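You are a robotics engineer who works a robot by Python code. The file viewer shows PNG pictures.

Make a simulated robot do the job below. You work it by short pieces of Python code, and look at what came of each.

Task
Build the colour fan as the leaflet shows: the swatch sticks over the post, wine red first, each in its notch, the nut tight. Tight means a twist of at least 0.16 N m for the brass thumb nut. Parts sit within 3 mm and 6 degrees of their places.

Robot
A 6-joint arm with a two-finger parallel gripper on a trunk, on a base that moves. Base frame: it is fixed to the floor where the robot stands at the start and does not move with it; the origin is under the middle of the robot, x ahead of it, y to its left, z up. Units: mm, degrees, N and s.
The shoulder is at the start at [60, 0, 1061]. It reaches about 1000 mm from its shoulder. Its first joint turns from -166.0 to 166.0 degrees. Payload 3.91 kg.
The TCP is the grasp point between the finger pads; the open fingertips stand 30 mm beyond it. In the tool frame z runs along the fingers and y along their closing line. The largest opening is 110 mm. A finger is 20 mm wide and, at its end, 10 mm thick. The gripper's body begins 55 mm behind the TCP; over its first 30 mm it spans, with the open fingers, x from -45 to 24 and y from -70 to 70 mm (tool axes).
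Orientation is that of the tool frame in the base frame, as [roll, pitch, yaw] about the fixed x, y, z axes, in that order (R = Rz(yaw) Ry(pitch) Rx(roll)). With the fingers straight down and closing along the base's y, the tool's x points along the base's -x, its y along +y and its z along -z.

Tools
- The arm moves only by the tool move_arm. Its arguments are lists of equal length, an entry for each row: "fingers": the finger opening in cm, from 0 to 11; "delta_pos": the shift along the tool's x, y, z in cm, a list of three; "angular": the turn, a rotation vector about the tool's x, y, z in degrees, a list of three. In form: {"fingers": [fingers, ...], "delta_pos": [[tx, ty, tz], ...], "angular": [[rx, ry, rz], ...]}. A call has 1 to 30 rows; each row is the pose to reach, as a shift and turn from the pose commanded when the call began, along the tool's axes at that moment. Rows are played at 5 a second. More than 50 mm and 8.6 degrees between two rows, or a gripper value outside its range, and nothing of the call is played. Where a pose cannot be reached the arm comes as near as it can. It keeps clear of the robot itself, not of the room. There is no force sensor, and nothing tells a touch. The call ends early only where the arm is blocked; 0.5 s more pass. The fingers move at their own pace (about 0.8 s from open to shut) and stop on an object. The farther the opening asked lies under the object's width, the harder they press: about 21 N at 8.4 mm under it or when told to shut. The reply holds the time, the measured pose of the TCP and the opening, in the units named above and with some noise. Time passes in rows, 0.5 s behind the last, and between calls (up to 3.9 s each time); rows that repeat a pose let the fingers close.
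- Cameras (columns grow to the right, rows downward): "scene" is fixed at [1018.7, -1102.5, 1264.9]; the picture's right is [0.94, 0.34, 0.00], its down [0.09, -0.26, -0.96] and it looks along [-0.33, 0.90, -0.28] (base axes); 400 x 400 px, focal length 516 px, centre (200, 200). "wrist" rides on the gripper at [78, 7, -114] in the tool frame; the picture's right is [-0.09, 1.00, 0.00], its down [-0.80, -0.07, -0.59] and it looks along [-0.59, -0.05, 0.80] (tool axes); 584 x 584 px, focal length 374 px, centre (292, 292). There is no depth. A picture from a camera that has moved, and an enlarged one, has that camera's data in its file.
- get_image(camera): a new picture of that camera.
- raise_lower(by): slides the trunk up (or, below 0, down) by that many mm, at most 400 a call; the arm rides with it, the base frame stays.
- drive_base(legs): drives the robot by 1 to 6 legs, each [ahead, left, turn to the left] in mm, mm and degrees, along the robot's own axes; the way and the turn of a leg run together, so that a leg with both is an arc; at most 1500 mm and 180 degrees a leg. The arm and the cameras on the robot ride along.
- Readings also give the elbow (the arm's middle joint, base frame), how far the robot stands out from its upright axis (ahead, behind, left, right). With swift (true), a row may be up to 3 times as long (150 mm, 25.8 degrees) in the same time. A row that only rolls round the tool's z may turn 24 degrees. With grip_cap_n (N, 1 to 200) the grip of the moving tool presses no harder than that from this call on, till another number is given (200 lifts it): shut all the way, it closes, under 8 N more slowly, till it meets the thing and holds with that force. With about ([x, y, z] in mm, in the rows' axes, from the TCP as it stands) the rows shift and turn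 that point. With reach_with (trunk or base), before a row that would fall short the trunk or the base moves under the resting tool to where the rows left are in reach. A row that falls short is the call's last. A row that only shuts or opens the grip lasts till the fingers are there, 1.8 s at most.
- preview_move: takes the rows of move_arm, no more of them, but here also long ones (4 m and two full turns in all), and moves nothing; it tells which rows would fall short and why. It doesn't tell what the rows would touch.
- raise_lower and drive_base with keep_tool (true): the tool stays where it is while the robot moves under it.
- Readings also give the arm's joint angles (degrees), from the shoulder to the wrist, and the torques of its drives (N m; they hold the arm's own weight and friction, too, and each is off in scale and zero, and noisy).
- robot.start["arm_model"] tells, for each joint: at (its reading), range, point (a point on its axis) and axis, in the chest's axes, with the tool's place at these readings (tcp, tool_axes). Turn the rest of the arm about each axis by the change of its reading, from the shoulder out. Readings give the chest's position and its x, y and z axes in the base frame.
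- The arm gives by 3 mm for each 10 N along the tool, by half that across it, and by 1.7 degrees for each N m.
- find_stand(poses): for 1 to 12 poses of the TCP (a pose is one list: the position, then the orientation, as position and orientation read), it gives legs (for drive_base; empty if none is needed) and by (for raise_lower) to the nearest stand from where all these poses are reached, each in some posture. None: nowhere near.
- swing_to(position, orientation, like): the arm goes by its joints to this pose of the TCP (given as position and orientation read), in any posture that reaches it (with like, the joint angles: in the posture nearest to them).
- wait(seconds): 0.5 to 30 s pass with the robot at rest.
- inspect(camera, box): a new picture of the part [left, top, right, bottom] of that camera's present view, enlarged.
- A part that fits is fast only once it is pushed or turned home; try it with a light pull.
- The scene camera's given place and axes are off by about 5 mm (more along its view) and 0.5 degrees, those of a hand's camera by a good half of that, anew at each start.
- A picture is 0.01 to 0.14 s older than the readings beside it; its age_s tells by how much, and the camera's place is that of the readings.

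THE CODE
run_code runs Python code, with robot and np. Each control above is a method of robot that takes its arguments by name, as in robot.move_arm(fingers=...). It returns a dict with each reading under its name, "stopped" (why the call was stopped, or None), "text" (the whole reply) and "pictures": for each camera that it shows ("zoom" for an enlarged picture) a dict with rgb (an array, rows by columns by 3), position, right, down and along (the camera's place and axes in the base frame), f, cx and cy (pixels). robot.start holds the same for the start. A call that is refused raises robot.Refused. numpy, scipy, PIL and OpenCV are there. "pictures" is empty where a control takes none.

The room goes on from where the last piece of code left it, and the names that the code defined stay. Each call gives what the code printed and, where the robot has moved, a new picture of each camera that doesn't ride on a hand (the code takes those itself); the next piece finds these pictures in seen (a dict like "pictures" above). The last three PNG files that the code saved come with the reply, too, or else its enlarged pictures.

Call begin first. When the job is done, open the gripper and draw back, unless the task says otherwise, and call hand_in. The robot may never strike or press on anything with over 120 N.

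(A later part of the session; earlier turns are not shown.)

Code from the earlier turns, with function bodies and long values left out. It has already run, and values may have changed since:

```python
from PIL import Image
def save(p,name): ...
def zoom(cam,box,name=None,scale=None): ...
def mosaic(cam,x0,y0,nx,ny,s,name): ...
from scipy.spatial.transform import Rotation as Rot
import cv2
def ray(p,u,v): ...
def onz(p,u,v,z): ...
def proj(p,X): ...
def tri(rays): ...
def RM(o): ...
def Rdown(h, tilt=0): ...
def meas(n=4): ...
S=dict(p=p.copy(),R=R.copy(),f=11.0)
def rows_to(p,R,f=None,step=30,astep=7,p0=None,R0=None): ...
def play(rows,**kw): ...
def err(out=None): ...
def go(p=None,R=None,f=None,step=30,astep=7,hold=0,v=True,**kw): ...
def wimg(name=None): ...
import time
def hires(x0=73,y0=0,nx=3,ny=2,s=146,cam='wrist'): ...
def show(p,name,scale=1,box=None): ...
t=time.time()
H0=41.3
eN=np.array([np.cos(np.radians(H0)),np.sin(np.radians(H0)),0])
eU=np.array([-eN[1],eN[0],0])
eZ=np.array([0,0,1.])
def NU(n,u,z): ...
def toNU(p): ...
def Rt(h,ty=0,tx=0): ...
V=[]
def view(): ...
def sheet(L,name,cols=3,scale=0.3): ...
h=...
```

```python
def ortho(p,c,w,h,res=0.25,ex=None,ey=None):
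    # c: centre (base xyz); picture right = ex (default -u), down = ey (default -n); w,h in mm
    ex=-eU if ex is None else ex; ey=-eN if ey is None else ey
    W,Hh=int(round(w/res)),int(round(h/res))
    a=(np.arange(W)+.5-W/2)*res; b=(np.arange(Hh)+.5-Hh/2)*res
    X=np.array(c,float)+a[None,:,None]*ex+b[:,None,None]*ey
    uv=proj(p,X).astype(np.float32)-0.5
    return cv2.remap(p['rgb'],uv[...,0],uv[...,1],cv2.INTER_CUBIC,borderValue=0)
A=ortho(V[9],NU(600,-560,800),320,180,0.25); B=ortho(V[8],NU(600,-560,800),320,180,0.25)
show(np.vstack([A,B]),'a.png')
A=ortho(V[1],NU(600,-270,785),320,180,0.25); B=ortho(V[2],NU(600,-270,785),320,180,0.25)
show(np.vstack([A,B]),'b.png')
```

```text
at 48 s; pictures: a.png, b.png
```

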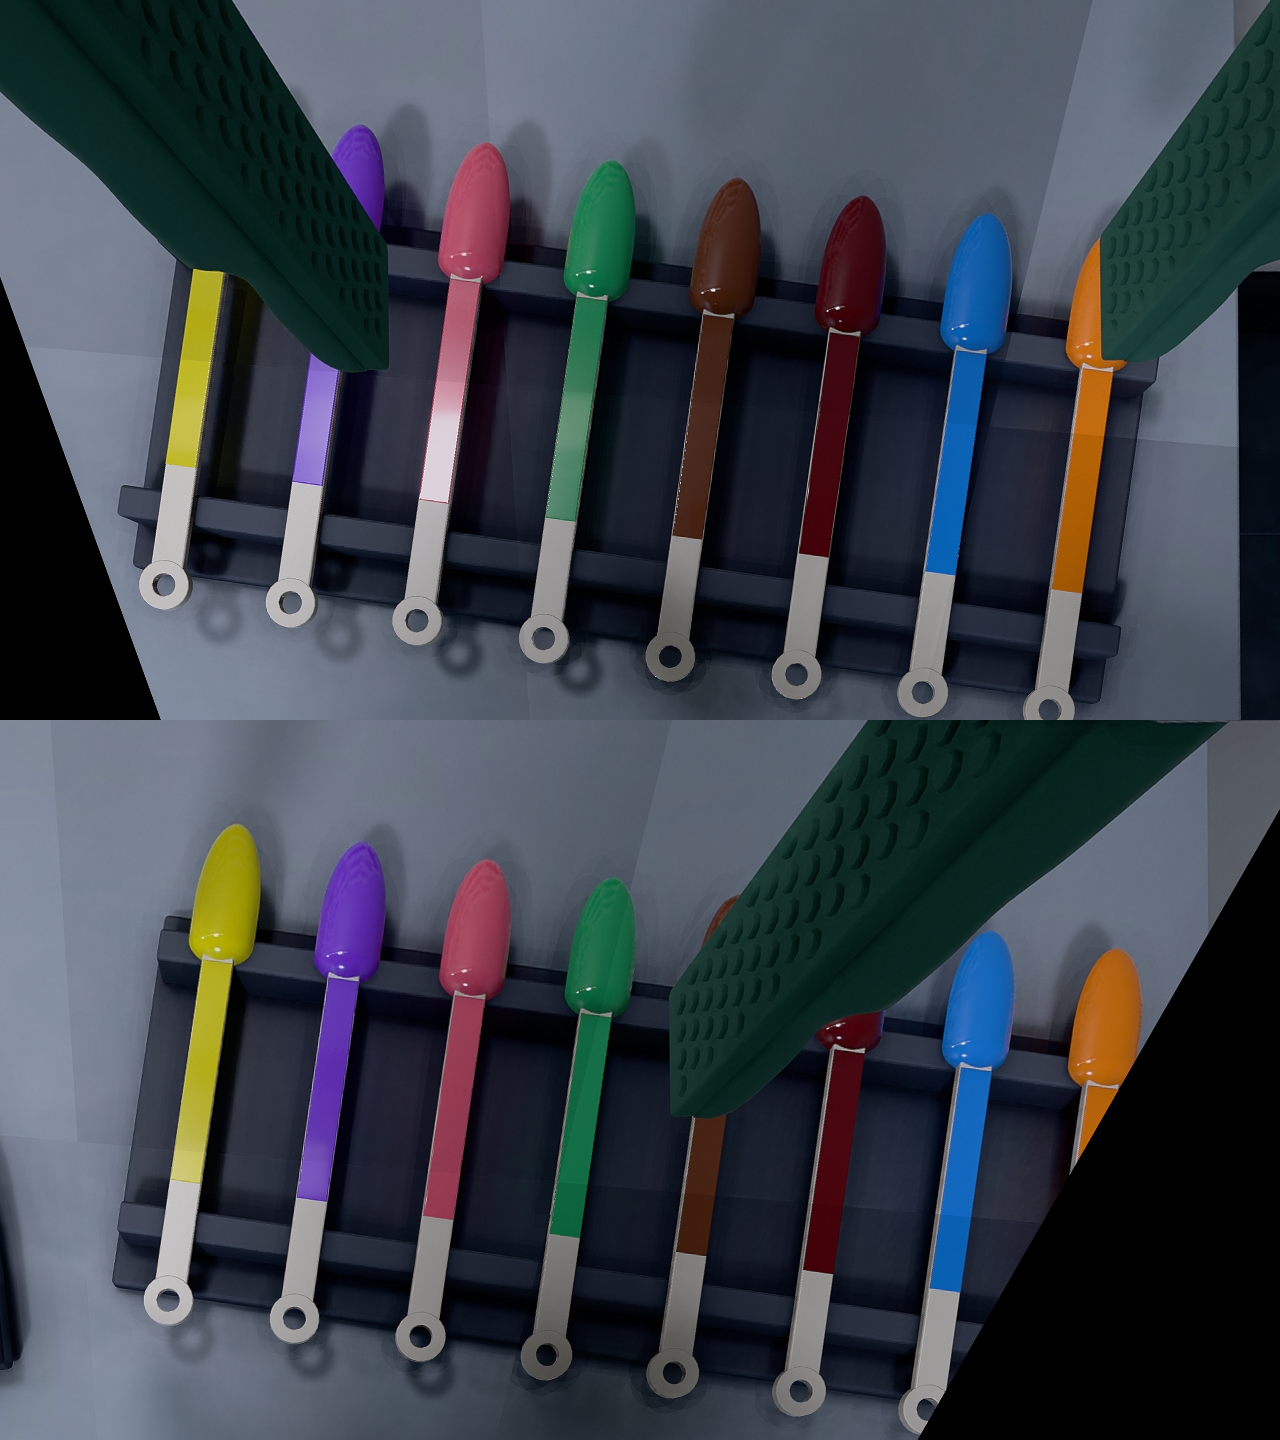

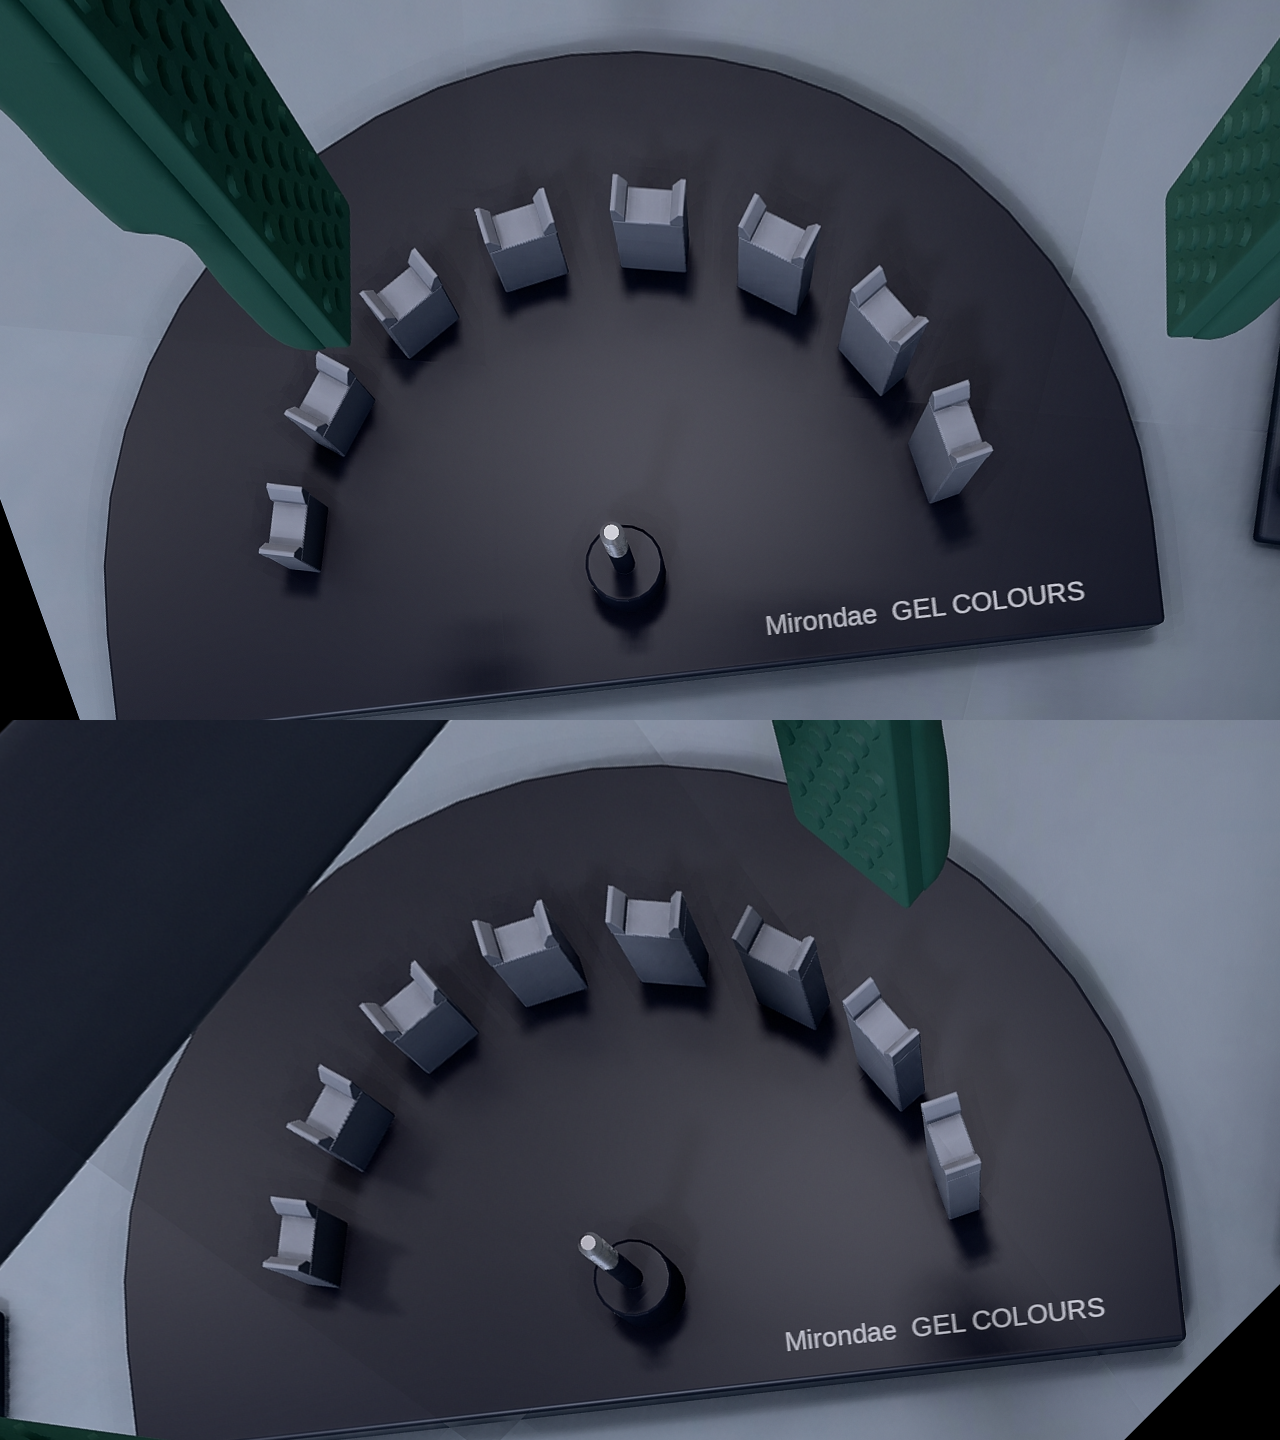

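```python
def pix2w(c,w,h,res,x,y): return np.array(c)+(x*res-w/2)*(-eU)+(y*res-h/2)*(-eN)
def chroma(im):
    im=im.astype(np.float32); return (im.max(2)-im.min(2))/(im.max(2)+20)
def gray(im): return cv2.cvtColor(im,cv2.COLOR_RGB2GRAY).astype(np.float32)
def match(T,I):
    m=cv2.matchTemplate(I,T,cv2.TM_CCOEFF_NORMED); _,s,_,(x,y)=cv2.minMaxLoc(m)
    dx=dy=0
    if 0<x<m.shape[1]-1 and 0<y<m.shape[0]-1:
        dx=0.5*(m[y,x-1]-m[y,x+1])/(m[y,x-1]-2*m[y,x]+m[y,x+1]); dy=0.5*(m[y-1,x]-m[y+1,x])/(m[y-1,x]-2*m[y,x]+m[y+1,x])
    else: s=0
    return x+dx-(m.shape[1]-1)/2,y+dy-(m.shape[0]-1)/2,s
# first guesses of heights
def from_ortho(p,c,x,y): 
    X=pix2w(c,320,180,.25,x,y); return np.array(p['position']),(X-p['position'])/np.linalg.norm(X-p['position'])
cb=NU(600,-270,785); cr=NU(600,-560,800)
for nm,a,b in [('M',(767,626),(786,622)),('S',(1077,591),(1097,588)),('post',(611,532),(587,523))]:
    X,e=tri([from_ortho(V[1],cb,*a),from_ortho(V[2],cb,*b)]); print(nm,toNU(X).round(1),np.round(e,2))
X,e=tri([from_ortho(V[9],cr,543,638),from_ortho(V[8],cr,546,635)]);print(toNU(X),e)
feats={}
Ztxt=772
def reheight(p,X,z): o=p['position']; return o+(X-o)*(z-o[2])/(X[2]-o[2])
for i,(x,y) in enumerate([(795,623),(850,617),(920,609),(985,602),(1055,595)]):
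    feats['t%d'%i]=dict(X=reheight(V[1],pix2w(cb,320,180,.25,x,y),Ztxt),ref=1,f=gray,w=16,h=9)
names=['yellow','purple','pink','green','brown','wine','blue','orange']
for i,nm in enumerate(names):
    x=181+(1065-181)*i/7; y=465+(591-465)*i/7
    feats[nm]=dict(X=pix2w(cr,320,180,.25,x,y),ref=9,f=chroma,w=14,h=14)
obs=[]
for nm,F in feats.items():
    T=F['f'](ortho(V[F['ref']],F['X'],F['w'],F['h'],0.125))
    s_=[]
    for k,v in enumerate(V):
        I=F['f'](ortho(v,F['X'],F['w']+16,F['h']+16,0.125))
        dx,dy,s=match(T,I)
        s_.append('%d:%.2f(%.1f,%.1f)'%(k,s,dx/8,dy/8))
    print(nm,*s_)
```

```text
M [ 537.8 -302.8  764.5] [0.81 0.81]
S [ 547.2 -386.8  763.8] [0.67 0.67]
post [ 551.7 -265.3  808.3] [0.71 0.71]
[ 530.61681636 -536.02555342  801.63142005] [0.3388084683935996, 0.3388084683936178]
t0 0:0.96(4.2,4.5) 1:1.00(0.0,0.0) 2:0.99(2.0,-1.4) 3:0.98(-3.9,-1.5) 4:0.26(-6.2,-6.9) 5:0.98(-6.7,3.2) 6:0.98(-6.9,0.2) 7:0.59(0.9,-1.4) 8:0.43(4.0,0.1) 9:0.00(-8.0,-8.0) 10:0.26(5.1,-1.6) 11:0.00(-8.0,-8.0) 12:0.98(-7.0,-3.5)
t1 0:0.98(4.4,4.5) 1:1.00(0.0,0.0) 2:0.99(2.0,-1.3) 3:0.99(-3.9,-1.4) 4:0.35(7.4,-2.1) 5:0.98(-6.8,3.3) 6:0.99(-6.9,0.2) 7:0.46(-7.2,-0.5) 8:0.46(-7.9,1.4) 9:0.00(-8.0,-8.0) 10:0.36(-4.8,0.1) 11:0.00(-8.0,-8.0) 12:0.98(-7.1,-3.5)
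t2 0:0.98(4.7,4.5) 1:1.00(0.0,0.0) 2:0.97(2.1,-1.3) 3:0.99(-3.8,-1.4) 4:0.81(-6.0,-0.4) 5:0.99(-7.0,3.4) 6:0.98(-6.8,0.3) 7:0.65(1.1,-1.4) 8:0.65(0.2,0.6) 9:0.00(-8.0,-8.0) 10:0.65(-2.4,-0.1) 11:0.00(-8.0,-8.0) 12:0.98(-7.2,-3.4)
t3 0:0.98(5.0,4.5) 1:1.00(0.0,0.0) 2:0.97(2.1,-1.3) 3:0.98(-3.8,-1.3) 4:0.99(-6.1,-0.3) 5:0.98(-7.1,3.4) 6:0.99(-6.8,0.4) 7:0.65(-5.3,-0.7) 8:0.65(-6.2,1.4) 9:0.00(-8.0,-8.0) 10:0.57(-3.8,0.1) 11:0.00(-8.0,-8.0) 12:0.99(-7.2,-3.4)
t4 0:0.98(5.2,4.5) 1:1.00(-0.0,0.0) 2:0.99(2.1,-1.3) 3:0.99(-3.8,-1.3) 4:0.98(-6.2,-0.3) 5:0.98(-7.2,3.5) 6:0.98(-6.7,0.4) 7:0.34(6.5,6.3) 8:0.29(-7.8,1.7) 9:0.00(-8.0,-8.0) 10:0.33(2.9,7.6) 11:0.09(5.6,-6.9) 12:0.98(-7.3,-3.3)
yellow 0:0.00(-8.0,-8.0) 1:0.91(0.2,-3.9) 2:0.92(7.7,-4.6) 3:0.92(-1.9,-6.9) 4:0.95(0.7,-0.1) 5:0.95(0.8,-3.3) 6:0.95(-0.9,-1.3) 7:0.94(2.5,-2.8) 8:0.93(1.3,-1.0) 9:1.00(-0.0,0.0) 10:0.96(5.3,-1.6) 11:0.97(-3.5,-5.9) 12:0.00(8.0,-6.5)
purple 0:0.00(-8.0,-8.0) 1:0.75(0.4,-3.9) 2:0.00(-5.2,-8.0) 3:0.75(-1.6,-6.8) 4:0.80(0.7,-0.1) 5:0.79(1.0,-3.1) 6:0.79(-0.7,-1.2) 7:0.89(2.5,-2.9) 8:0.89(1.0,-1.1) 9:1.00(0.0,0.0) 10:0.57(5.3,-1.5) 11:0.84(-3.8,-5.8) 12:0.00(8.0,-6.6)
pink 0:0.00(-8.0,-8.0) 1:0.90(-0.9,-1.8) 2:0.00(-8.0,-8.0) 3:0.79(-3.9,1.3) 4:0.83(-1.4,7.6) 5:0.00(-0.8,8.0) 6:0.81(-3.0,7.6) 7:0.00(1.0,8.0) 8:0.00(-0.8,8.0) 9:1.00(-0.0,0.0) 10:0.00(4.0,8.0) 11:0.84(-6.0,4.3) 12:0.00(8.0,4.2)
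green 0:0.00(-8.0,-8.0) 1:0.00(-8.0,-8.0) 2:0.00(-8.0,-8.0) 3:0.68(-2.3,-6.7) 4:0.76(-0.3,-0.2) 5:0.77(0.5,-3.0) 6:0.71(-1.5,-1.1) 7:0.85(3.0,-2.8) 8:0.85(0.8,-1.0) 9:1.00(-0.0,0.0) 10:0.95(5.6,-1.6) 11:0.81(-4.7,-5.7) 12:0.00(-8.0,-8.0)
brown 0:0.00(-8.0,-8.0) 1:0.00(-8.0,-8.0) 2:0.00(-8.0,-8.0) 3:0.57(-6.1,7.8) 4:1.00(0.5,-3.1) 5:0.86(1.0,-2.8) 6:0.82(-1.2,-0.9) 7:0.00(-4.8,-8.0) 8:0.91(0.7,-0.9) 9:1.00(-0.0,-0.0) 10:0.98(5.8,-1.6) 11:0.90(-4.7,-5.5) 12:0.00(-8.0,-8.0)
wine 0:0.00(-8.0,-8.0) 1:0.00(-8.0,-8.0) 2:0.00(-8.0,-8.0) 3:0.68(5.6,0.8) 4:0.00(-8.0,-8.0) 5:0.90(1.4,-2.6) 6:0.88(-1.0,-0.8) 7:0.00(-8.0,-8.0) 8:0.93(1.0,-0.9) 9:1.00(-0.0,-0.0) 10:0.99(6.0,-1.5) 11:0.92(-4.6,-5.4) 12:0.00(-8.0,-8.0)
blue 0:0.00(-8.0,-8.0) 1:0.00(-8.0,-8.0) 2:0.00(-8.0,-8.0) 3:0.00(-8.0,-6.2) 4:0.00(-8.0,-8.0) 5:0.00(-8.0,-8.0) 6:0.93(-1.0,-0.6) 7:0.00(-8.0,-8.0) 8:0.94(1.1,-0.8) 9:1.00(-0.0,-0.0) 10:0.99(6.2,-1.5) 11:0.93(-5.0,-5.3) 12:0.00(-8.0,-8.0)
orange 0:0.00(-8.0,-8.0) 1:0.00(-8.0,-8.0) 2:0.00(-8.0,-8.0) 3:0.00(-8.0,-8.0) 4:0.00(-8.0,-8.0) 5:0.00(-8.0,-8.0) 6:0.94(-1.0,-0.5) 7:0.00(-8.0,-8.0) 8:1.00(-4.5,-3.3) 9:1.00(-0.0,-0.0) 10:1.00(-5.0,7.3) 11:0.94(-5.3,-5.2) 12:0.00(-8.0,-8.0)
at 48 s; pictures: none, as the robot has not moved
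```

```python
from scipy.optimize import least_squares
def camM(p): return np.stack([p['right'],p['down'],p['along']],1)
CAL=np.zeros(8)
def fix(p,cal=None,dv=None):
    cal=CAL if cal is None else cal
    raw=p.get('raw',p)
    M=camM(raw); U,_,Wt=np.linalg.svd(M); M=U@Wt
    pos=np.array(raw['position'])+M@cal[:3]; M=M@Rot.from_rotvec(np.radians(cal[3:6])).as_matrix()
    if dv is not None:
        Q=Rot.from_rotvec(np.radians(dv[3:])).as_matrix(); c=p['tp']; pos=c+Q@(pos-c)+dv[:3]; M=Q@M
    q=dict(p); q['raw']=raw; q.update(position=pos,right=M[:,0],down=M[:,1],along=M[:,2],f=raw['f']*(1+cal[6])); return q
def collect(VV,marg,thr):
    obs=[]
    for j,(nm,F) in enumerate(feats.items()):
        T=F['f'](ortho(VV[F['ref']],F['X'],F['w'],F['h'],0.125))
        for k,v in enumerate(VV):
            im=ortho(v,F['X'],F['w']+marg,F['h']+marg,0.125)
            if (im.max(2)==0).mean()>0.15: continue
            dx,dy,s=match(T,F['f'](im))
            if s>(0.95 if nm[0]=='t' else thr): obs.append((j,k,proj(v,F['X']-eU*dx/8-eN*dy/8)))
    return obs
def bundle(obs,pv=None,usef=False):
    nF=len(feats);nV=len(V)
    x0=np.concatenate([CAL[:7],np.array([F['X'] for F in feats.values()]).ravel(),np.zeros(6*nV if pv else 0)])
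    def res(x,split=False):
        cal=x[:7].copy(); X=x[7:7+3*nF].reshape(-1,3); D=x[7+3*nF:].reshape(-1,6)
        VV=[fix(v,cal,D[k] if pv else None) for k,v in enumerate(V)]
        r=np.array([proj(VV[k],X[j])-uv for j,k,uv in obs])
        if split: return r,cal,X,D
        return np.concatenate([r.ravel()/0.7,cal[:3]/3,cal[3:6]/0.5,[cal[6]/(0.02 if usef else 1e-5)],(D/np.array([pv[0]]*3+[pv[1]]*3)).ravel() if pv else []])
    s=least_squares(res,x0,loss='soft_l1',x_scale='jac')
    return res(s.x,True)
obs=collect(V,16,0.88)
r_,cal,X,D=bundle(obs)
print(cal.round(3),np.median(abs(r_)),len(obs))
CAL[:7]=cal
for F,x in zip(feats.values(),X): F['X']=x
for it in range(2):
    obs=collect([fix(v) for v in V],5,0.8)
    r_,cal,X,D=bundle(obs); CAL[:7]=cal
    for F,x in zip(feats.values(),X): F['X']=x
    print(cal.round(3),np.median(abs(r_)),len(obs))
for k in range(len(V)):
    rr=np.array([r for r,o in zip(r_,obs) if o[1]==k]); print(k,len(rr),np.median(rr,0).round(1),rr.std(0).round(1))
for nm,F in feats.items(): print(nm,toNU(F['X']).round(2))
r_,cal,X,D=bundle(obs,(0.5,0.1),True); print(cal.round(4),np.median(abs(r_))); print(D.round(2))
```

```text
[-0.187  2.542  7.598 -0.246 -0.414  0.352 -0.   ] 0.8078273435119172 70
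[ 0.336  3.693  7.559 -0.105 -0.526  0.264 -0.   ] 0.807589429847269 85
[ 0.193  3.561  7.52  -0.124 -0.487  0.285 -0.   ] 0.7726125448469361 82
0 5 [0.1 5.7] [0.2 0.5]
1 6 [-2.6 -4. ] [2.5 0.4]
2 5 [ 1.7 -0.3] [0.2 0.4]
3 1 [ 1.6 -5.6] [0. 0.]
4 2 [-0.5 -0. ] [0.4 0.1]
5 8 [0.6 3.1] [1.1 1.2]
6 10 [-0.6 -0.1] [0.8 0.3]
7 8 [-0.5 -1.5] [1.3 1.6]
8 9 [0.5 0.4] [2.1 0.4]
9 8 [-0.   0.1] [0.7 0.9]
10 7 [-0.  -0.9] [1.9 0.6]
11 7 [0.7 0.4] [1.4 1.9]
12 6 [-0.2  1.9] [0.2 0.7]
t0 [ 538.46 -310.51  789.76]
t1 [ 539.68 -324.    789.88]
t2 [ 541.39 -341.36  789.6 ]
t3 [ 542.68 -357.12  790.19]
t4 [ 544.08 -374.19  790.33]
yellow [ 583.18 -448.28  797.85]
purple [ 577.28 -480.05  798.92]
pink [ 597.31 -485.12  713.83]
green [ 567.88 -542.11  798.69]
brown [ 563.13 -573.54  798.16]
wine [ 558.05 -605.1   798.66]
blue [ 553.2  -636.97  798.64]
orange [ 548.16 -666.67  799.33]
[-1.7012e+00  2.1778e+00  6.6890e+00 -2.3990e-01 -1.9800e-01  4.2570e-01
  1.8000e-03] 0.07348210897012564
[[ 0.95 -0.12  0.05 -0.01 -0.03  0.01]
 [-0.09 -0.83  0.45 -0.08 -0.02 -0.15]
 [-0.77 -0.13 -0.08 -0.01  0.05 -0.01]
 [-0.64  0.53 -0.43  0.05  0.06  0.01]
 [ 0.17 -0.09 -0.13 -0.   -0.01 -0.02]
 [ 0.52  0.2   0.17  0.03 -0.04  0.04]
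 [ 0.39 -0.15 -0.64 -0.01 -0.02 -0.02]
 [-0.15  0.17 -1.17  0.02  0.01  0.01]
 [-0.01  0.3   0.59  0.05  0.03  0.04]
 [ 0.66 -0.23  0.14 -0.01 -0.03 -0.09]
 [ 0.05 -0.07 -1.13 -0.02 -0.01 -0.04]
 [-0.24  0.25  1.32 -0.   -0.01  0.05]
 [-1.05 -0.    0.39  0.01  0.04  0.1 ]]
at 48 s; pictures: none, as the robot has not moved
```

```python
CAL[:6]=cal[:6]; CAL[6]=0
for F,x in zip(feats.values(),X): F['X']=x
for nm,F in feats.items(): print(nm,toNU(F['X']).round(2))
go(NU(520,-400,930),Rt(H0),hold=1)
FV=[]
for f in (11,6,2.4):
    o=go(f=f,hold=4)
    h=hires(97,146,4,2,97); h['tp']=np.array(o['position']);h['tR']=RM(o['orientation']);h['w']=o['gripper_width'];FV.append(h)
def drawpts(p,pts,col=(255,0,0),r=4,im=None):
    im=p['rgb'].copy() if im is None else im
    for x,y in proj(p,np.array(pts)).reshape(-1,2):
        cv2.circle(im,(int((x-.5)*16),int((y-.5)*16)),r*16,col,1,cv2.LINE_AA,4)
    return im
L=[]
for h in FV:
    pts=[h['tp']+h['tR']@np.array([sx*10,sy*h['w']/2,30]) for sx in(-1,1) for sy in(-1,1)]
    im=drawpts(h,pts,(255,255,0)); im=drawpts(fix(h),pts,(255,0,0),im=im); L.append(im[200:800,200:2250])
show(np.vstack(L),'a.png',0.85)
```

```text
t0 [ 537.41 -311.39  790.29]
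t1 [ 538.66 -324.81  790.29]
t2 [ 540.34 -341.94  790.3 ]
t3 [ 541.74 -357.74  790.35]
t4 [ 543.19 -374.75  790.36]
yellow [ 582.84 -448.58  796.64]
purple [ 577.56 -480.01  796.45]
pink [ 1505.44   461.78 -2323.7 ]
green [ 567.99 -542.91  796.02]
brown [ 562.98 -574.6   796.19]
wine [ 557.9  -606.33  796.53]
blue [ 553.   -638.22  796.48]
orange [ 548.09 -668.77  796.45]
at [653.4, 44.6, 928.8] [-179.8, -0.1, -138.7] err [-1.26  1.9  -1.2 ] [-0.22 -0.06  0.  ] 109.7 t 51.0
at [653.4, 44.5, 928.8] [-179.8, -0.1, -138.7] err [-1.26  1.8  -1.2 ] [-0.22 -0.06  0.  ] 109.7 t 52.1
at [653.4, 44.4, 928.7] [-179.9, -0.3, -138.6] err [-1.26  1.7  -1.3 ] [-0.27  0.16  0.1 ] 60.0 t 54.1
at [653.2, 44.7, 929.0] [-179.9, -0.3, -138.6] err [-1.46  2.   -1.  ] [-0.27  0.16  0.1 ] 24.1 t 55.7
at 56 s; pictures: scene, a.png
```

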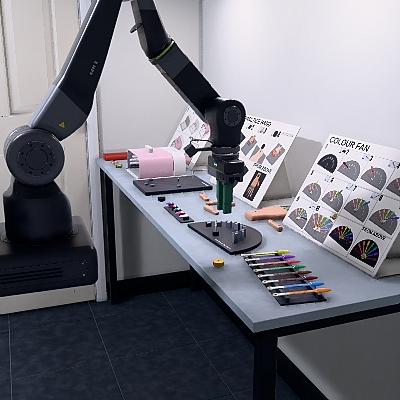

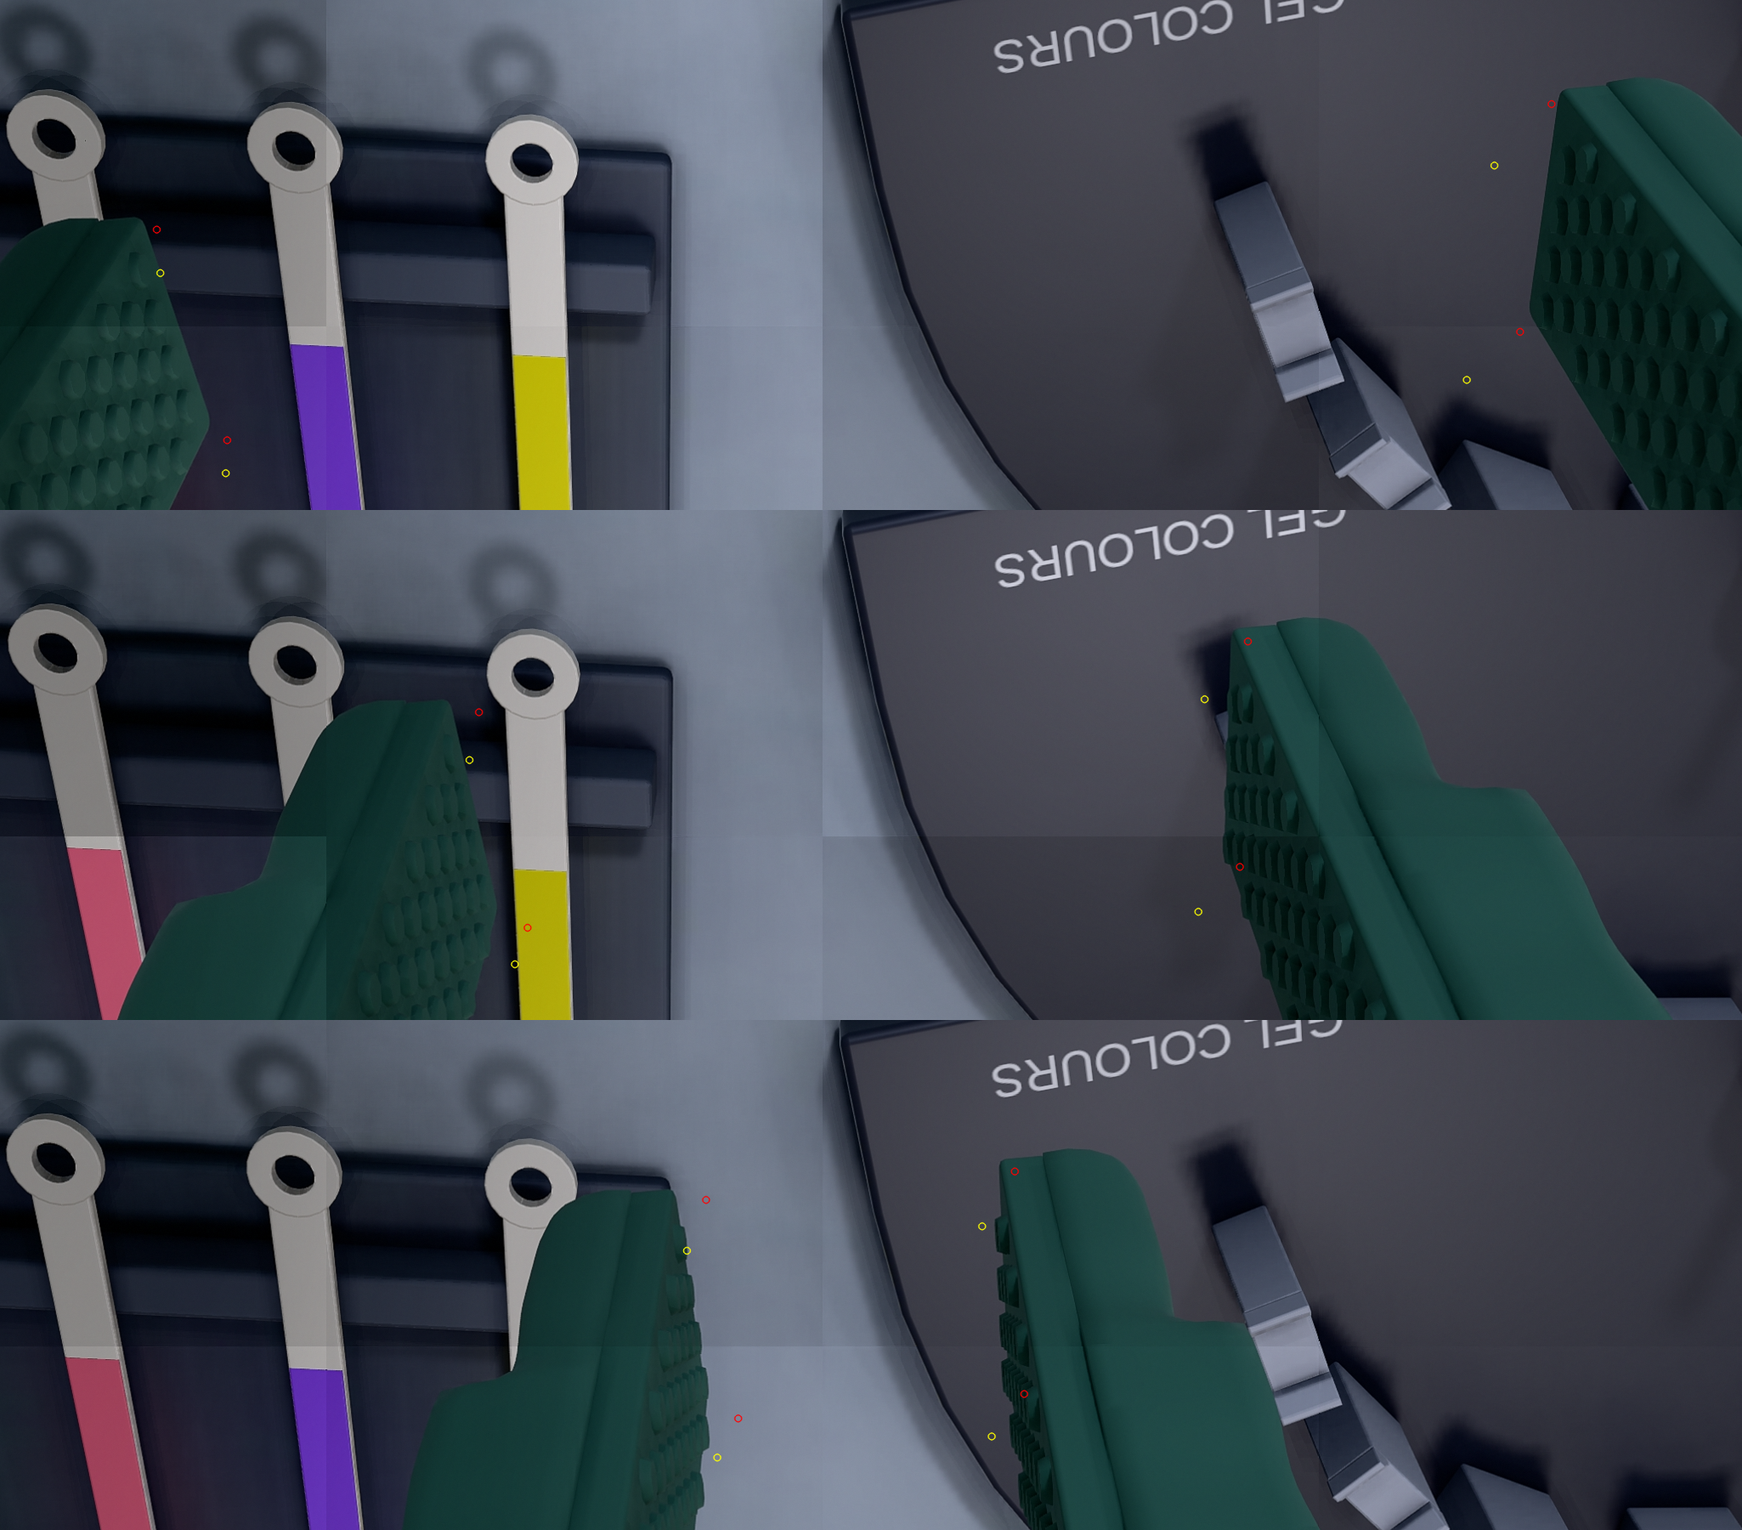

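```python
fo=[(0,1,-1,141,217),(0,-1,-1,211,422),(0,1,1,1561,90),(0,-1,1,1529,312),(1,1,-1,450,190),(1,1,1,1233,117),(2,1,-1,674,169),(2,1,1,1000,140)]
fo=[(k,sx,sy,np.array([x/.85+200,y/.85+200])) for k,sx,sy,x,y in fo]
if 'pink' in feats:
    jj=list(feats).index('pink'); obs=[(j-(j>jj),k,uv) for j,k,uv in obs if j!=jj]; del feats['pink']
# nominal camera in tool
CT=np.mean([v['tR'].T@(v['position']-v['tp']) for v in V+FV],0); CR=Rot.from_matrix([v['tR'].T@camM(v) for v in V+FV]).mean().as_matrix()
print(CT,np.std([v['tR'].T@(v['position']-v['tp']) for v in V+FV],0))
def intool(p):  # camera in tool frame
    raw=p.get('raw',p); q=dict(raw); q.update(position=CT,right=CR[:,0],down=CR[:,1],along=CR[:,2]); q.pop('raw',None); return q
def bundle2(obs,pv):
    nF=len(feats);nV=len(V)
    x0=np.concatenate([CAL[:6],[0.7],np.array([F['X'] for F in feats.values()]).ravel(),np.zeros(6*nV)])
    def res(x,split=False):
        cal=np.r_[x[:6],0]; X=x[7:7+3*nF].reshape(-1,3); D=x[7+3*nF:].reshape(-1,6)
        VV=[fix(v,cal,D[k]) for k,v in enumerate(V)]
        r=np.array([(proj(VV[k],X[j])-uv)/(0.2 if j<5 else 0.7) for j,k,uv in obs])
        rf=np.array([proj(fix(intool(FV[k]),cal),[sx*10,sy*(FV[k]['w']/2+x[6]),30])-uv for k,sx,sy,uv in fo])
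        if split: return r,rf,cal,X,D,x[6]
        return np.concatenate([r.ravel(),rf.ravel()/3,cal[:3]/4,cal[3:6]/0.4,(D/np.array([pv[0]]*3+[pv[1]]*3)).ravel()])
    s=least_squares(res,x0,loss='soft_l1',x_scale='jac')
    print('sd',np.sqrt(np.diag(np.linalg.inv(s.jac.T@s.jac)))[:7].round(2))
    return res(s.x,True)
r_,rf,cal,X,D,dy=bundle2(obs,(0.6,0.1)); print(cal.round(3),dy,rf.round(1),D.round(2),sep='\n')
CAL[:6]=cal[:6]
for F,x in zip(feats.values(),X): F['X']=x
for nm,F in feats.items(): print(nm,toNU(F['X']).round(2))
VC=[fix(v,None,D[k]) for k,v in enumerate(V)]
L=[ortho(VC[k],NU(552,-268,822),30,30,0.08) for k in (0,1,2,4,7,5)]
sheet(L,'a.png',3,1)
```

```text
[  78.60506244    6.83189103 -112.59877346] [0.83411403 1.0268996  0.75646866]
sd [0.37 0.29 0.53 0.1  0.12 0.1  0.15]
[-1.165  3.138  6.4   -0.199 -0.187  0.382  0.   ]
0.7342352340689446
[[ 0.4 -1.1]
 [ 2.6  7.3]
 [ 0.1 -1.5]
 [-0.1  8. ]
 [-1.7 -1.8]
 [ 0.4  1.3]
 [ 0.  -0.9]
 [ 0.5 -1.2]]
[[ 0.82 -0.26 -0.15  0.   -0.02 -0.01]
 [-0.25 -0.95  0.5  -0.05 -0.   -0.14]
 [-0.57  0.01 -0.09  0.01  0.04 -0.03]
 [-1.12  0.58 -0.58  0.04  0.06  0.  ]
 [ 0.35  0.05 -0.21  0.01 -0.01 -0.  ]
 [ 0.43 -0.06  0.43  0.02  0.    0.05]
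 [ 0.53 -0.39 -0.49 -0.03 -0.03  0.01]
 [-0.44  0.34 -1.3   0.01  0.   -0.  ]
 [ 0.05  0.15  0.66  0.06  0.04  0.05]
 [ 0.85 -0.38  0.16 -0.01 -0.02 -0.09]
 [ 0.47 -0.02 -1.05 -0.01 -0.03 -0.05]
 [-0.67  0.27  1.51 -0.01  0.    0.07]
 [-0.75  0.38  0.54  0.01  0.    0.09]]
t0 [ 537.52 -310.89  791.15]
t1 [ 538.77 -324.31  791.15]
t2 [ 540.46 -341.44  791.16]
t3 [ 541.88 -357.26  791.2 ]
t4 [ 543.34 -374.28  791.21]
yellow [ 583.11 -448.15  797.44]
purple [ 577.85 -479.62  797.25]
green [ 568.32 -542.61  796.85]
brown [ 563.32 -574.34  797.08]
wine [ 558.26 -606.1   797.45]
blue [ 553.37 -638.01  797.43]
orange [ 548.47 -668.56  797.47]
at 56 s; pictures: a.png
```

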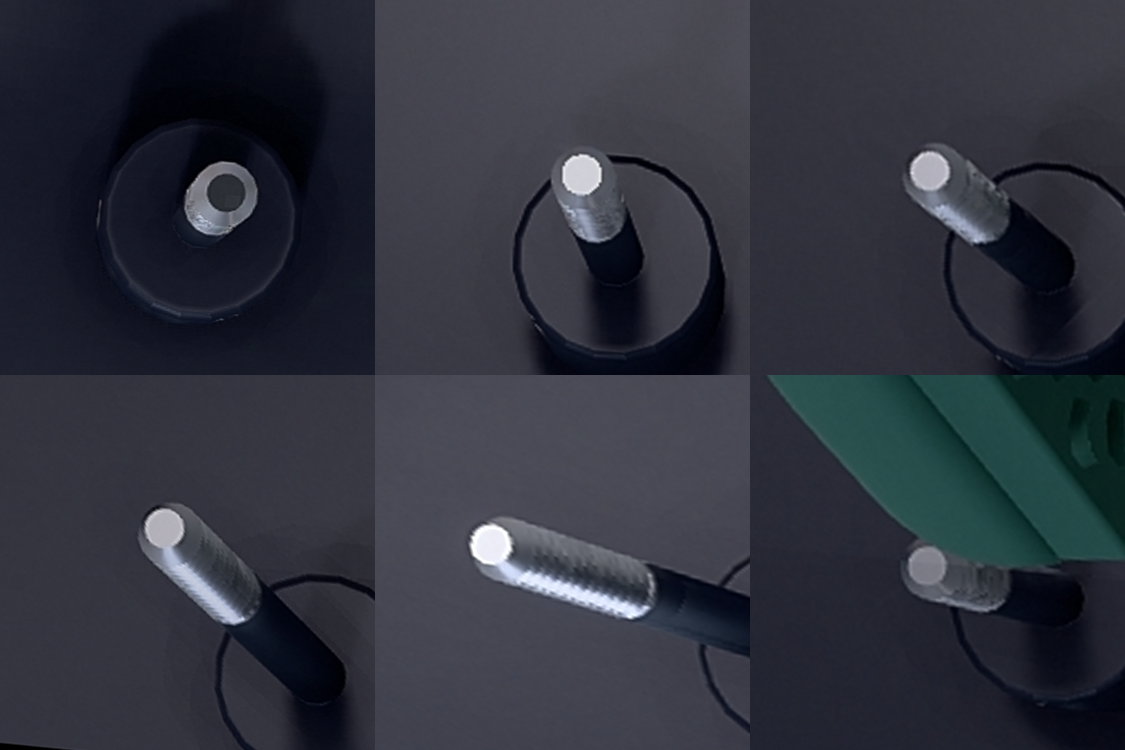

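```python
for v in V+FV: print((v['tR'].T@(v['position']-v['tp'])).round(2), np.degrees(Rot.from_matrix(v['tR'].T@camM(v)@CR.T).as_rotvec()).round(2), np.round(v.get('q',0)))
def repose(v,tp,tR,ct=None):
    q=dict(v); q.pop('raw',None); M=tR@CR; q.update(position=tp+tR@(CT if ct is None else ct),right=M[:,0],down=M[:,1],along=M[:,2]); return q
Vsave=list(V); 
for nm,VV in [('pic',Vsave),('read',[repose(v,v['tp'],v['tR']) for v in Vsave]),('cmd',[repose(v,*v['cmd']) for v in Vsave])]:
    V=VV
    r_,rf,cal,X,D,dy=bundle2(obs,(0.6,0.1)); print(nm,cal.round(2),D.std(0).round(2),toNU(X[0]).round(1),toNU(X[-3]).round(1))
V=Vsave
```

```text
[  78.61    7.62 -112.91] [ 0.1   0.08 -0.12] [-19.  48.   0.  84.  -0.  48.  17.]
[  77.34    7.71 -112.21] [ 0.09 -0.02 -0.24] [-16.  42.   0.  91.  -0.  47.  14.]
[  79.29    4.99 -111.79] [ 0.05  0.04 -0.05] [-17.  39.   0.  96.  -0.  45. -35.]
[  76.42    6.21 -113.5 ] [-0.01 -0.11  0.07] [-8. 40.  0. 94. -0. 46. 56.]
[  79.6     8.08 -112.65] [-0.03 -0.11  0.06] [ -8.  32.   0. 106.  -6.  22.  11.]
[  78.86    7.88 -113.17] [-0.03  0.02  0.2 ] [-6. 44.  0. 81.  2. 73.  3.]
[  78.95    7.45 -112.41] [-0.04 -0.08  0.01] [-12.  42.   0. 100. -28.  46.  31.]
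[  77.64    5.5  -114.54] [ 0.01  0.2  -0.09] [ 10.  43.   0.  86.  23.  57. -25.]
[  78.57    8.48 -112.54] [ 0.2  -0.01  0.12] [ 5. 45.  0. 89. -0. 46. -7.]
[  79.86    6.62 -111.62] [ 0.06 -0.09 -0.05] [ 17.  49.   0.  80.  -0.  51. -19.]
[  78.83    7.79 -112.65] [-0.03 -0.04 -0.08] [ 10.  40.   0.  92.  -0.  48. -57.]
[  78.18    6.73 -111.45] [-0.13  0.02 -0.01] [ 8. 40.  0. 92.  0. 48. 45.]
[  78.86    6.39 -112.14] [0.   0.01 0.03] [ -2.  36.   0. 103.  -0.  42. -85.]
[  79.09    6.62 -113.39] [-0.15  0.07 -0.07] 0
[  78.89    5.65 -112.2 ] [-0.04 -0.02  0.11] 0
[  78.68    5.59 -112.4 ] [-0.04  0.04  0.11] 0
sd [0.37 0.29 0.53 0.1  0.12 0.1  0.15]
pic [-1.17  3.14  6.4  -0.2  -0.19  0.38  0.  ] [0.62 0.39 0.73 0.03 0.03 0.06] [ 537.5 -310.9  791.1] [ 558.3 -606.1  797.4]
sd [0.35 0.3  0.57 0.1  0.12 0.1  0.16]
read [-1.42  3.31  5.99 -0.17 -0.09  0.35  0.  ] [0.53 0.62 0.56 0.03 0.03 0.06] [ 537.1 -310.7  791.7] [ 558.5 -606.5  796.6]
sd [0.38 0.3  0.67 0.1  0.12 0.1  0.2 ]
cmd [-1.21  3.97  5.4   0.02 -0.18  0.35  0.  ] [0.81 0.36 0.52 0.06 0.06 0.09] [ 538.1 -312.8  790.3] [ 559.2 -609.7  796.2]
at 56 s; pictures: none, as the robot has not moved
```

```python
def oray(p,c,w,h,res,x,y):
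    X=pix2w(c,w,h,res,x,y); d=X-p['position']; return np.array(p['position']),d/np.linalg.norm(d)
c=NU(552,-268,822)
ks=(0,1,2,4,7,5)
top=[(225,193),(581-375,174),(930-750,171),(164,527-375),(490-375,544-375),(927-750,565-375)]
PT,e=tri([oray(VC[k],c,30,30,.08,*xy) for k,xy in zip(ks,top)]); print('top',toNU(PT).round(2),np.round(e,2))
boss=[(198,219),(616-375,257),(1048-750,264)]
PB,e=tri([oray(VC[k],c,30,30,.08,*xy) for k,xy in zip(ks,boss)]); print('boss',toNU(PB).round(2),np.round(e,2))
# side view of the post in the vertical plane through it
def side(p,c,w,h,res):
    d=np.array(c)-p['position']; d[2]=0; d/=np.linalg.norm(d); ex=np.array([d[1],-d[0],0])
    return ortho(p,c,w,h,res,ex,-eZ)
cc=np.array([PT[0],PT[1],815])
L=[side(VC[k],cc,30,60,0.08) for k in (7,4,2)]
for im in L:
    for z in range(790,845,5):
        y=int((845-z)/0.08); cv2.line(im,(0,y),(30,y),(255,255,0),1); cv2.putText(im,str(z),(32,y+4),0,0.45,(255,255,0))
sheet(L,'a.png',3,1)
show(ortho(VC[0],NU(590,-266,812),200,110,0.125),'b.png')
L=[ortho(VC[k],NU(480,-447,797),44,44,0.1) for k in (3,5,6,7,10,11,12)]
sheet(L,'c.png',4,1)
```

```text
top [ 550.89 -270.35  830.29] [0.04 0.01 0.11 0.19 0.01 0.12]
boss [ 551.04 -270.36  802.15] [0.15 0.1  0.09]
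at 56 s; pictures: a.png, b.png, c.png
```

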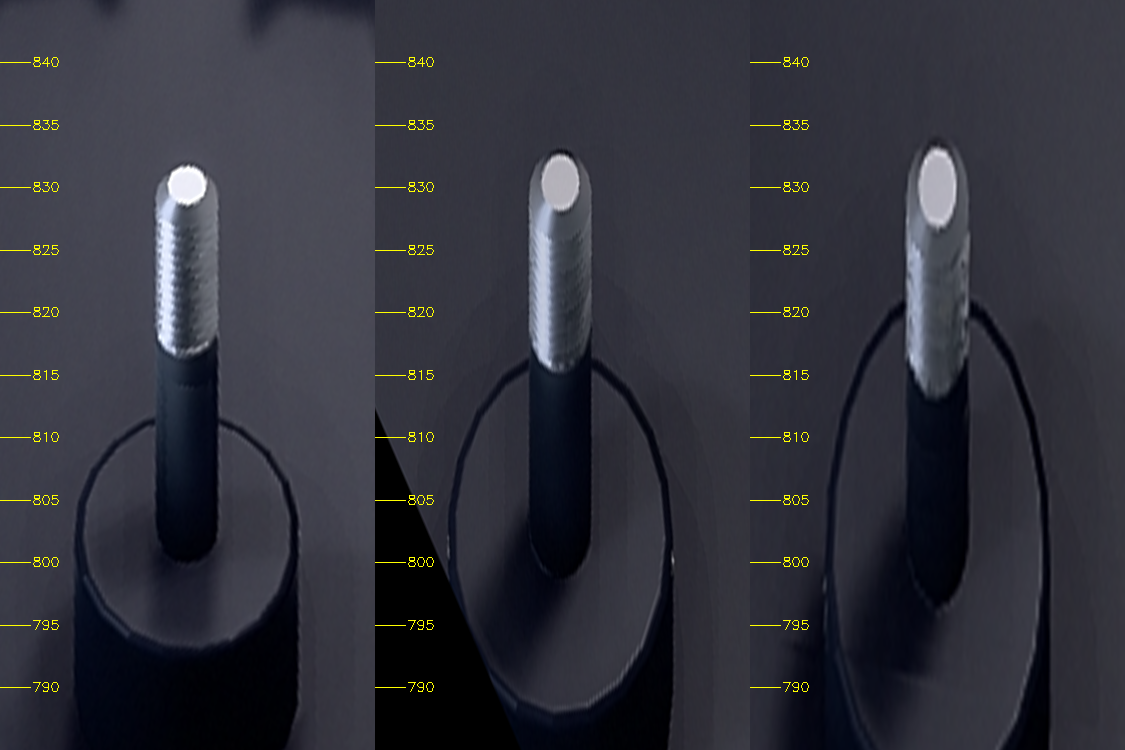

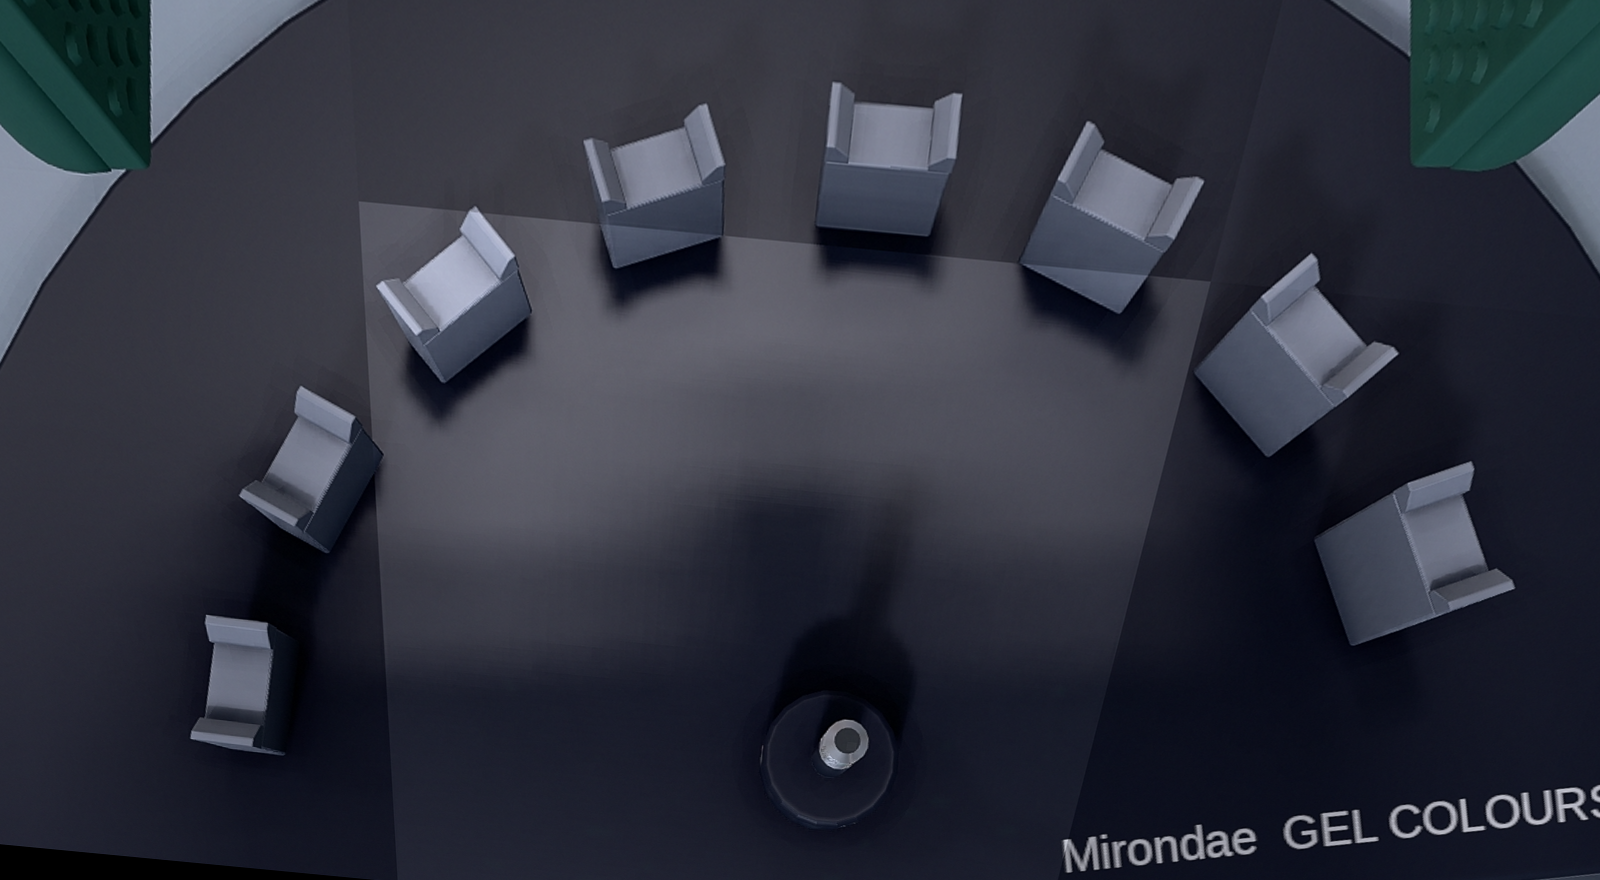

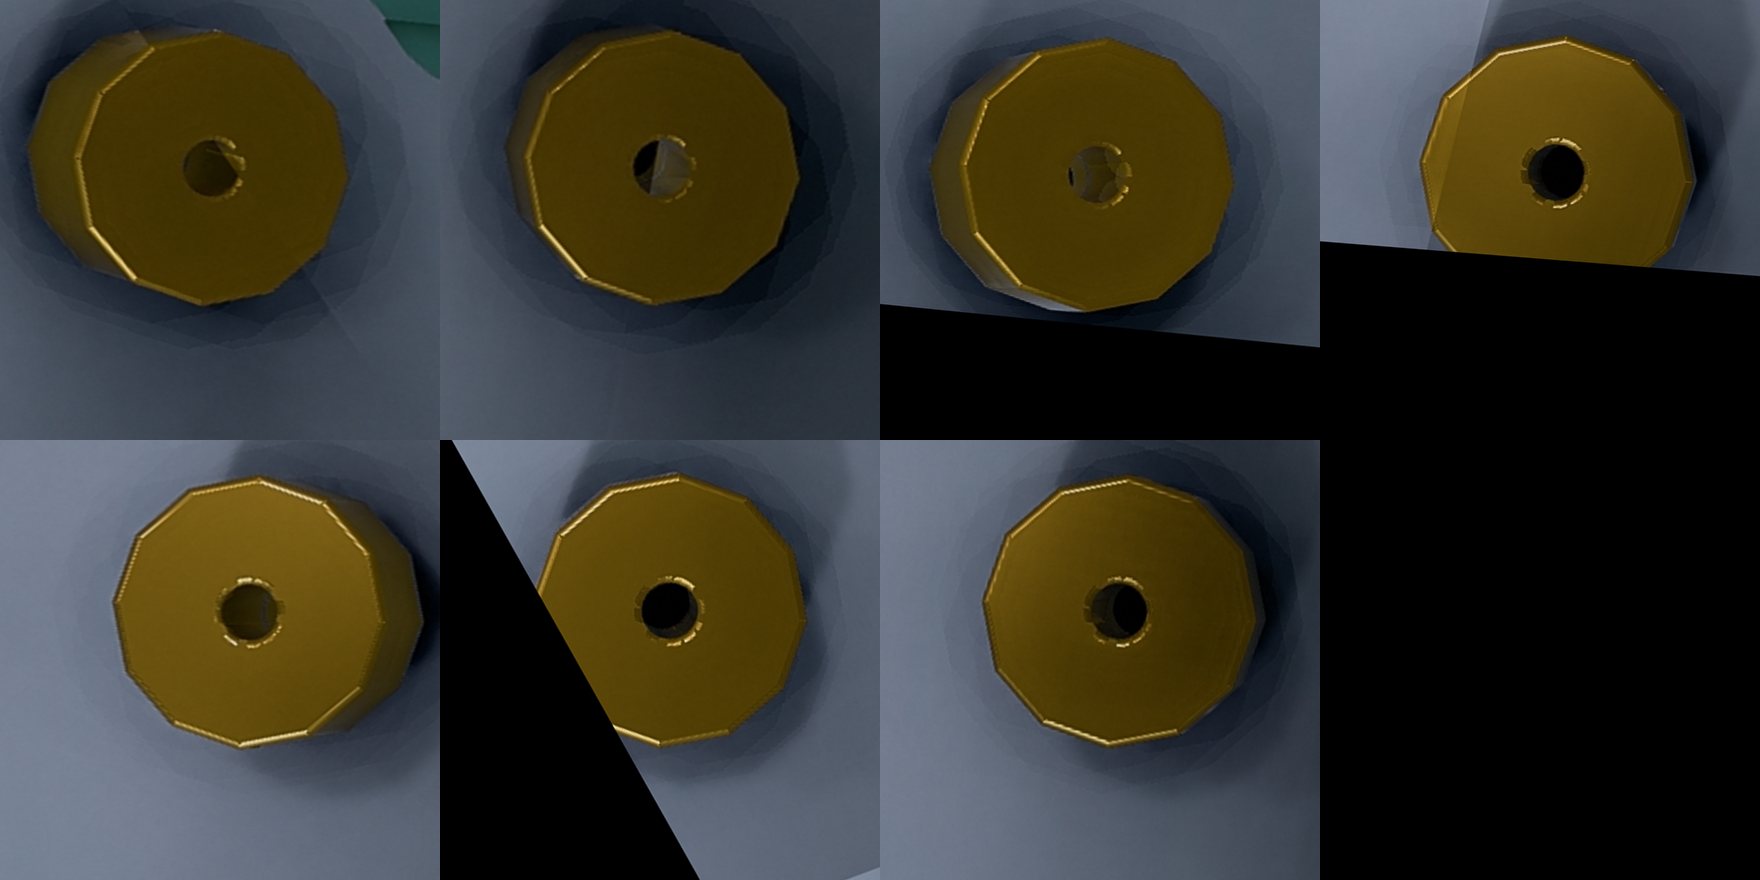

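```python
c=NU(590,-266,812)
nf=[(240,681),(307,467),(452,286),(655,169),(891,135),(1121,193),(1317,343),(1446,543)]
def rayz(r,z): o,d=r; return o+d*(z-o[2])/d[2]
NOT=[]
for k,xy in enumerate(nf):
    X=rayz(oray(VC[0],c,200,110,.125,*xy),802.15+2.2*k)
    # refine with other views by matching the floor patch
    best=None
    for z in np.arange(X[2]-5,X[2]+5,0.25):
        Y=rayz(oray(VC[0],c,200,110,.125,*xy),z); T=gray(ortho(VC[0],Y,12,12,.125)); s=0
        for j in (1,2,4,7): 
            I=gray(ortho(VC[j],Y,12,12,.125)); s+=np.nan_to_num(np.corrcoef(T.ravel(),I.ravel())[0,1])
        if best is None or s>best[0]: best=(s,Y)
    d=X-PT; print(k,np.hypot(*d[:2]).round(2),np.degrees(np.arctan2(d[1],d[0])).round(2),X[2].round(1),'match z',best[1][2].round(2),round(best[0],2)); NOT.append(X)
c=NU(480,-447,797)
nh=[(213,168),(662-440,167),(1096-880,175),(1557-1320,173),(249,612-440),(670-440,609-440),(1119-880,611-440)]
NUT,e=tri([oray(VC[k],c,44,44,.1,*xy) for k,xy in zip((3,5,6,7,10,11,12),nh)]); print('nut',toNU(NUT).round(2),np.round(e,2))
zs=zoom('scene',[205,245,235,275],'a.png',2)
zs=zoom('scene',[255,265,315,315],'b.png',2.5)
show(ortho(VC[9],NU(590,-606,797.4),40,140,0.1),'c.png')
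```

```text
numpy/lib/_function_base_impl.py:3065: RuntimeWarning: invalid value encountered in divide
  c /= stddev[:, None]
numpy/lib/_function_base_impl.py:3066: RuntimeWarning: invalid value encountered in divide
  c /= stddev[None, :]
0 77.98 123.79 802.2 match z 802.9 2.61
1 77.71 102.27 804.4 match z 805.1 3.26
2 77.62 80.22 806.6 match z 807.05 3.49
3 77.79 58.19 808.8 match z 809.5 3.24
4 78.06 36.05 810.9 match z 811.95 2.72
5 78.03 14.25 813.2 match z 813.4 3.21
6 77.41 -8.36 815.4 match z 814.85 2.99
7 77.98 -29.94 817.6 match z 817.05 3.01
nut [ 484.76 -448.25  793.22] [0.18 0.08 0.2  0.13 0.06 0.09 0.07]
at 56 s; pictures: a.png, b.png, c.png
```

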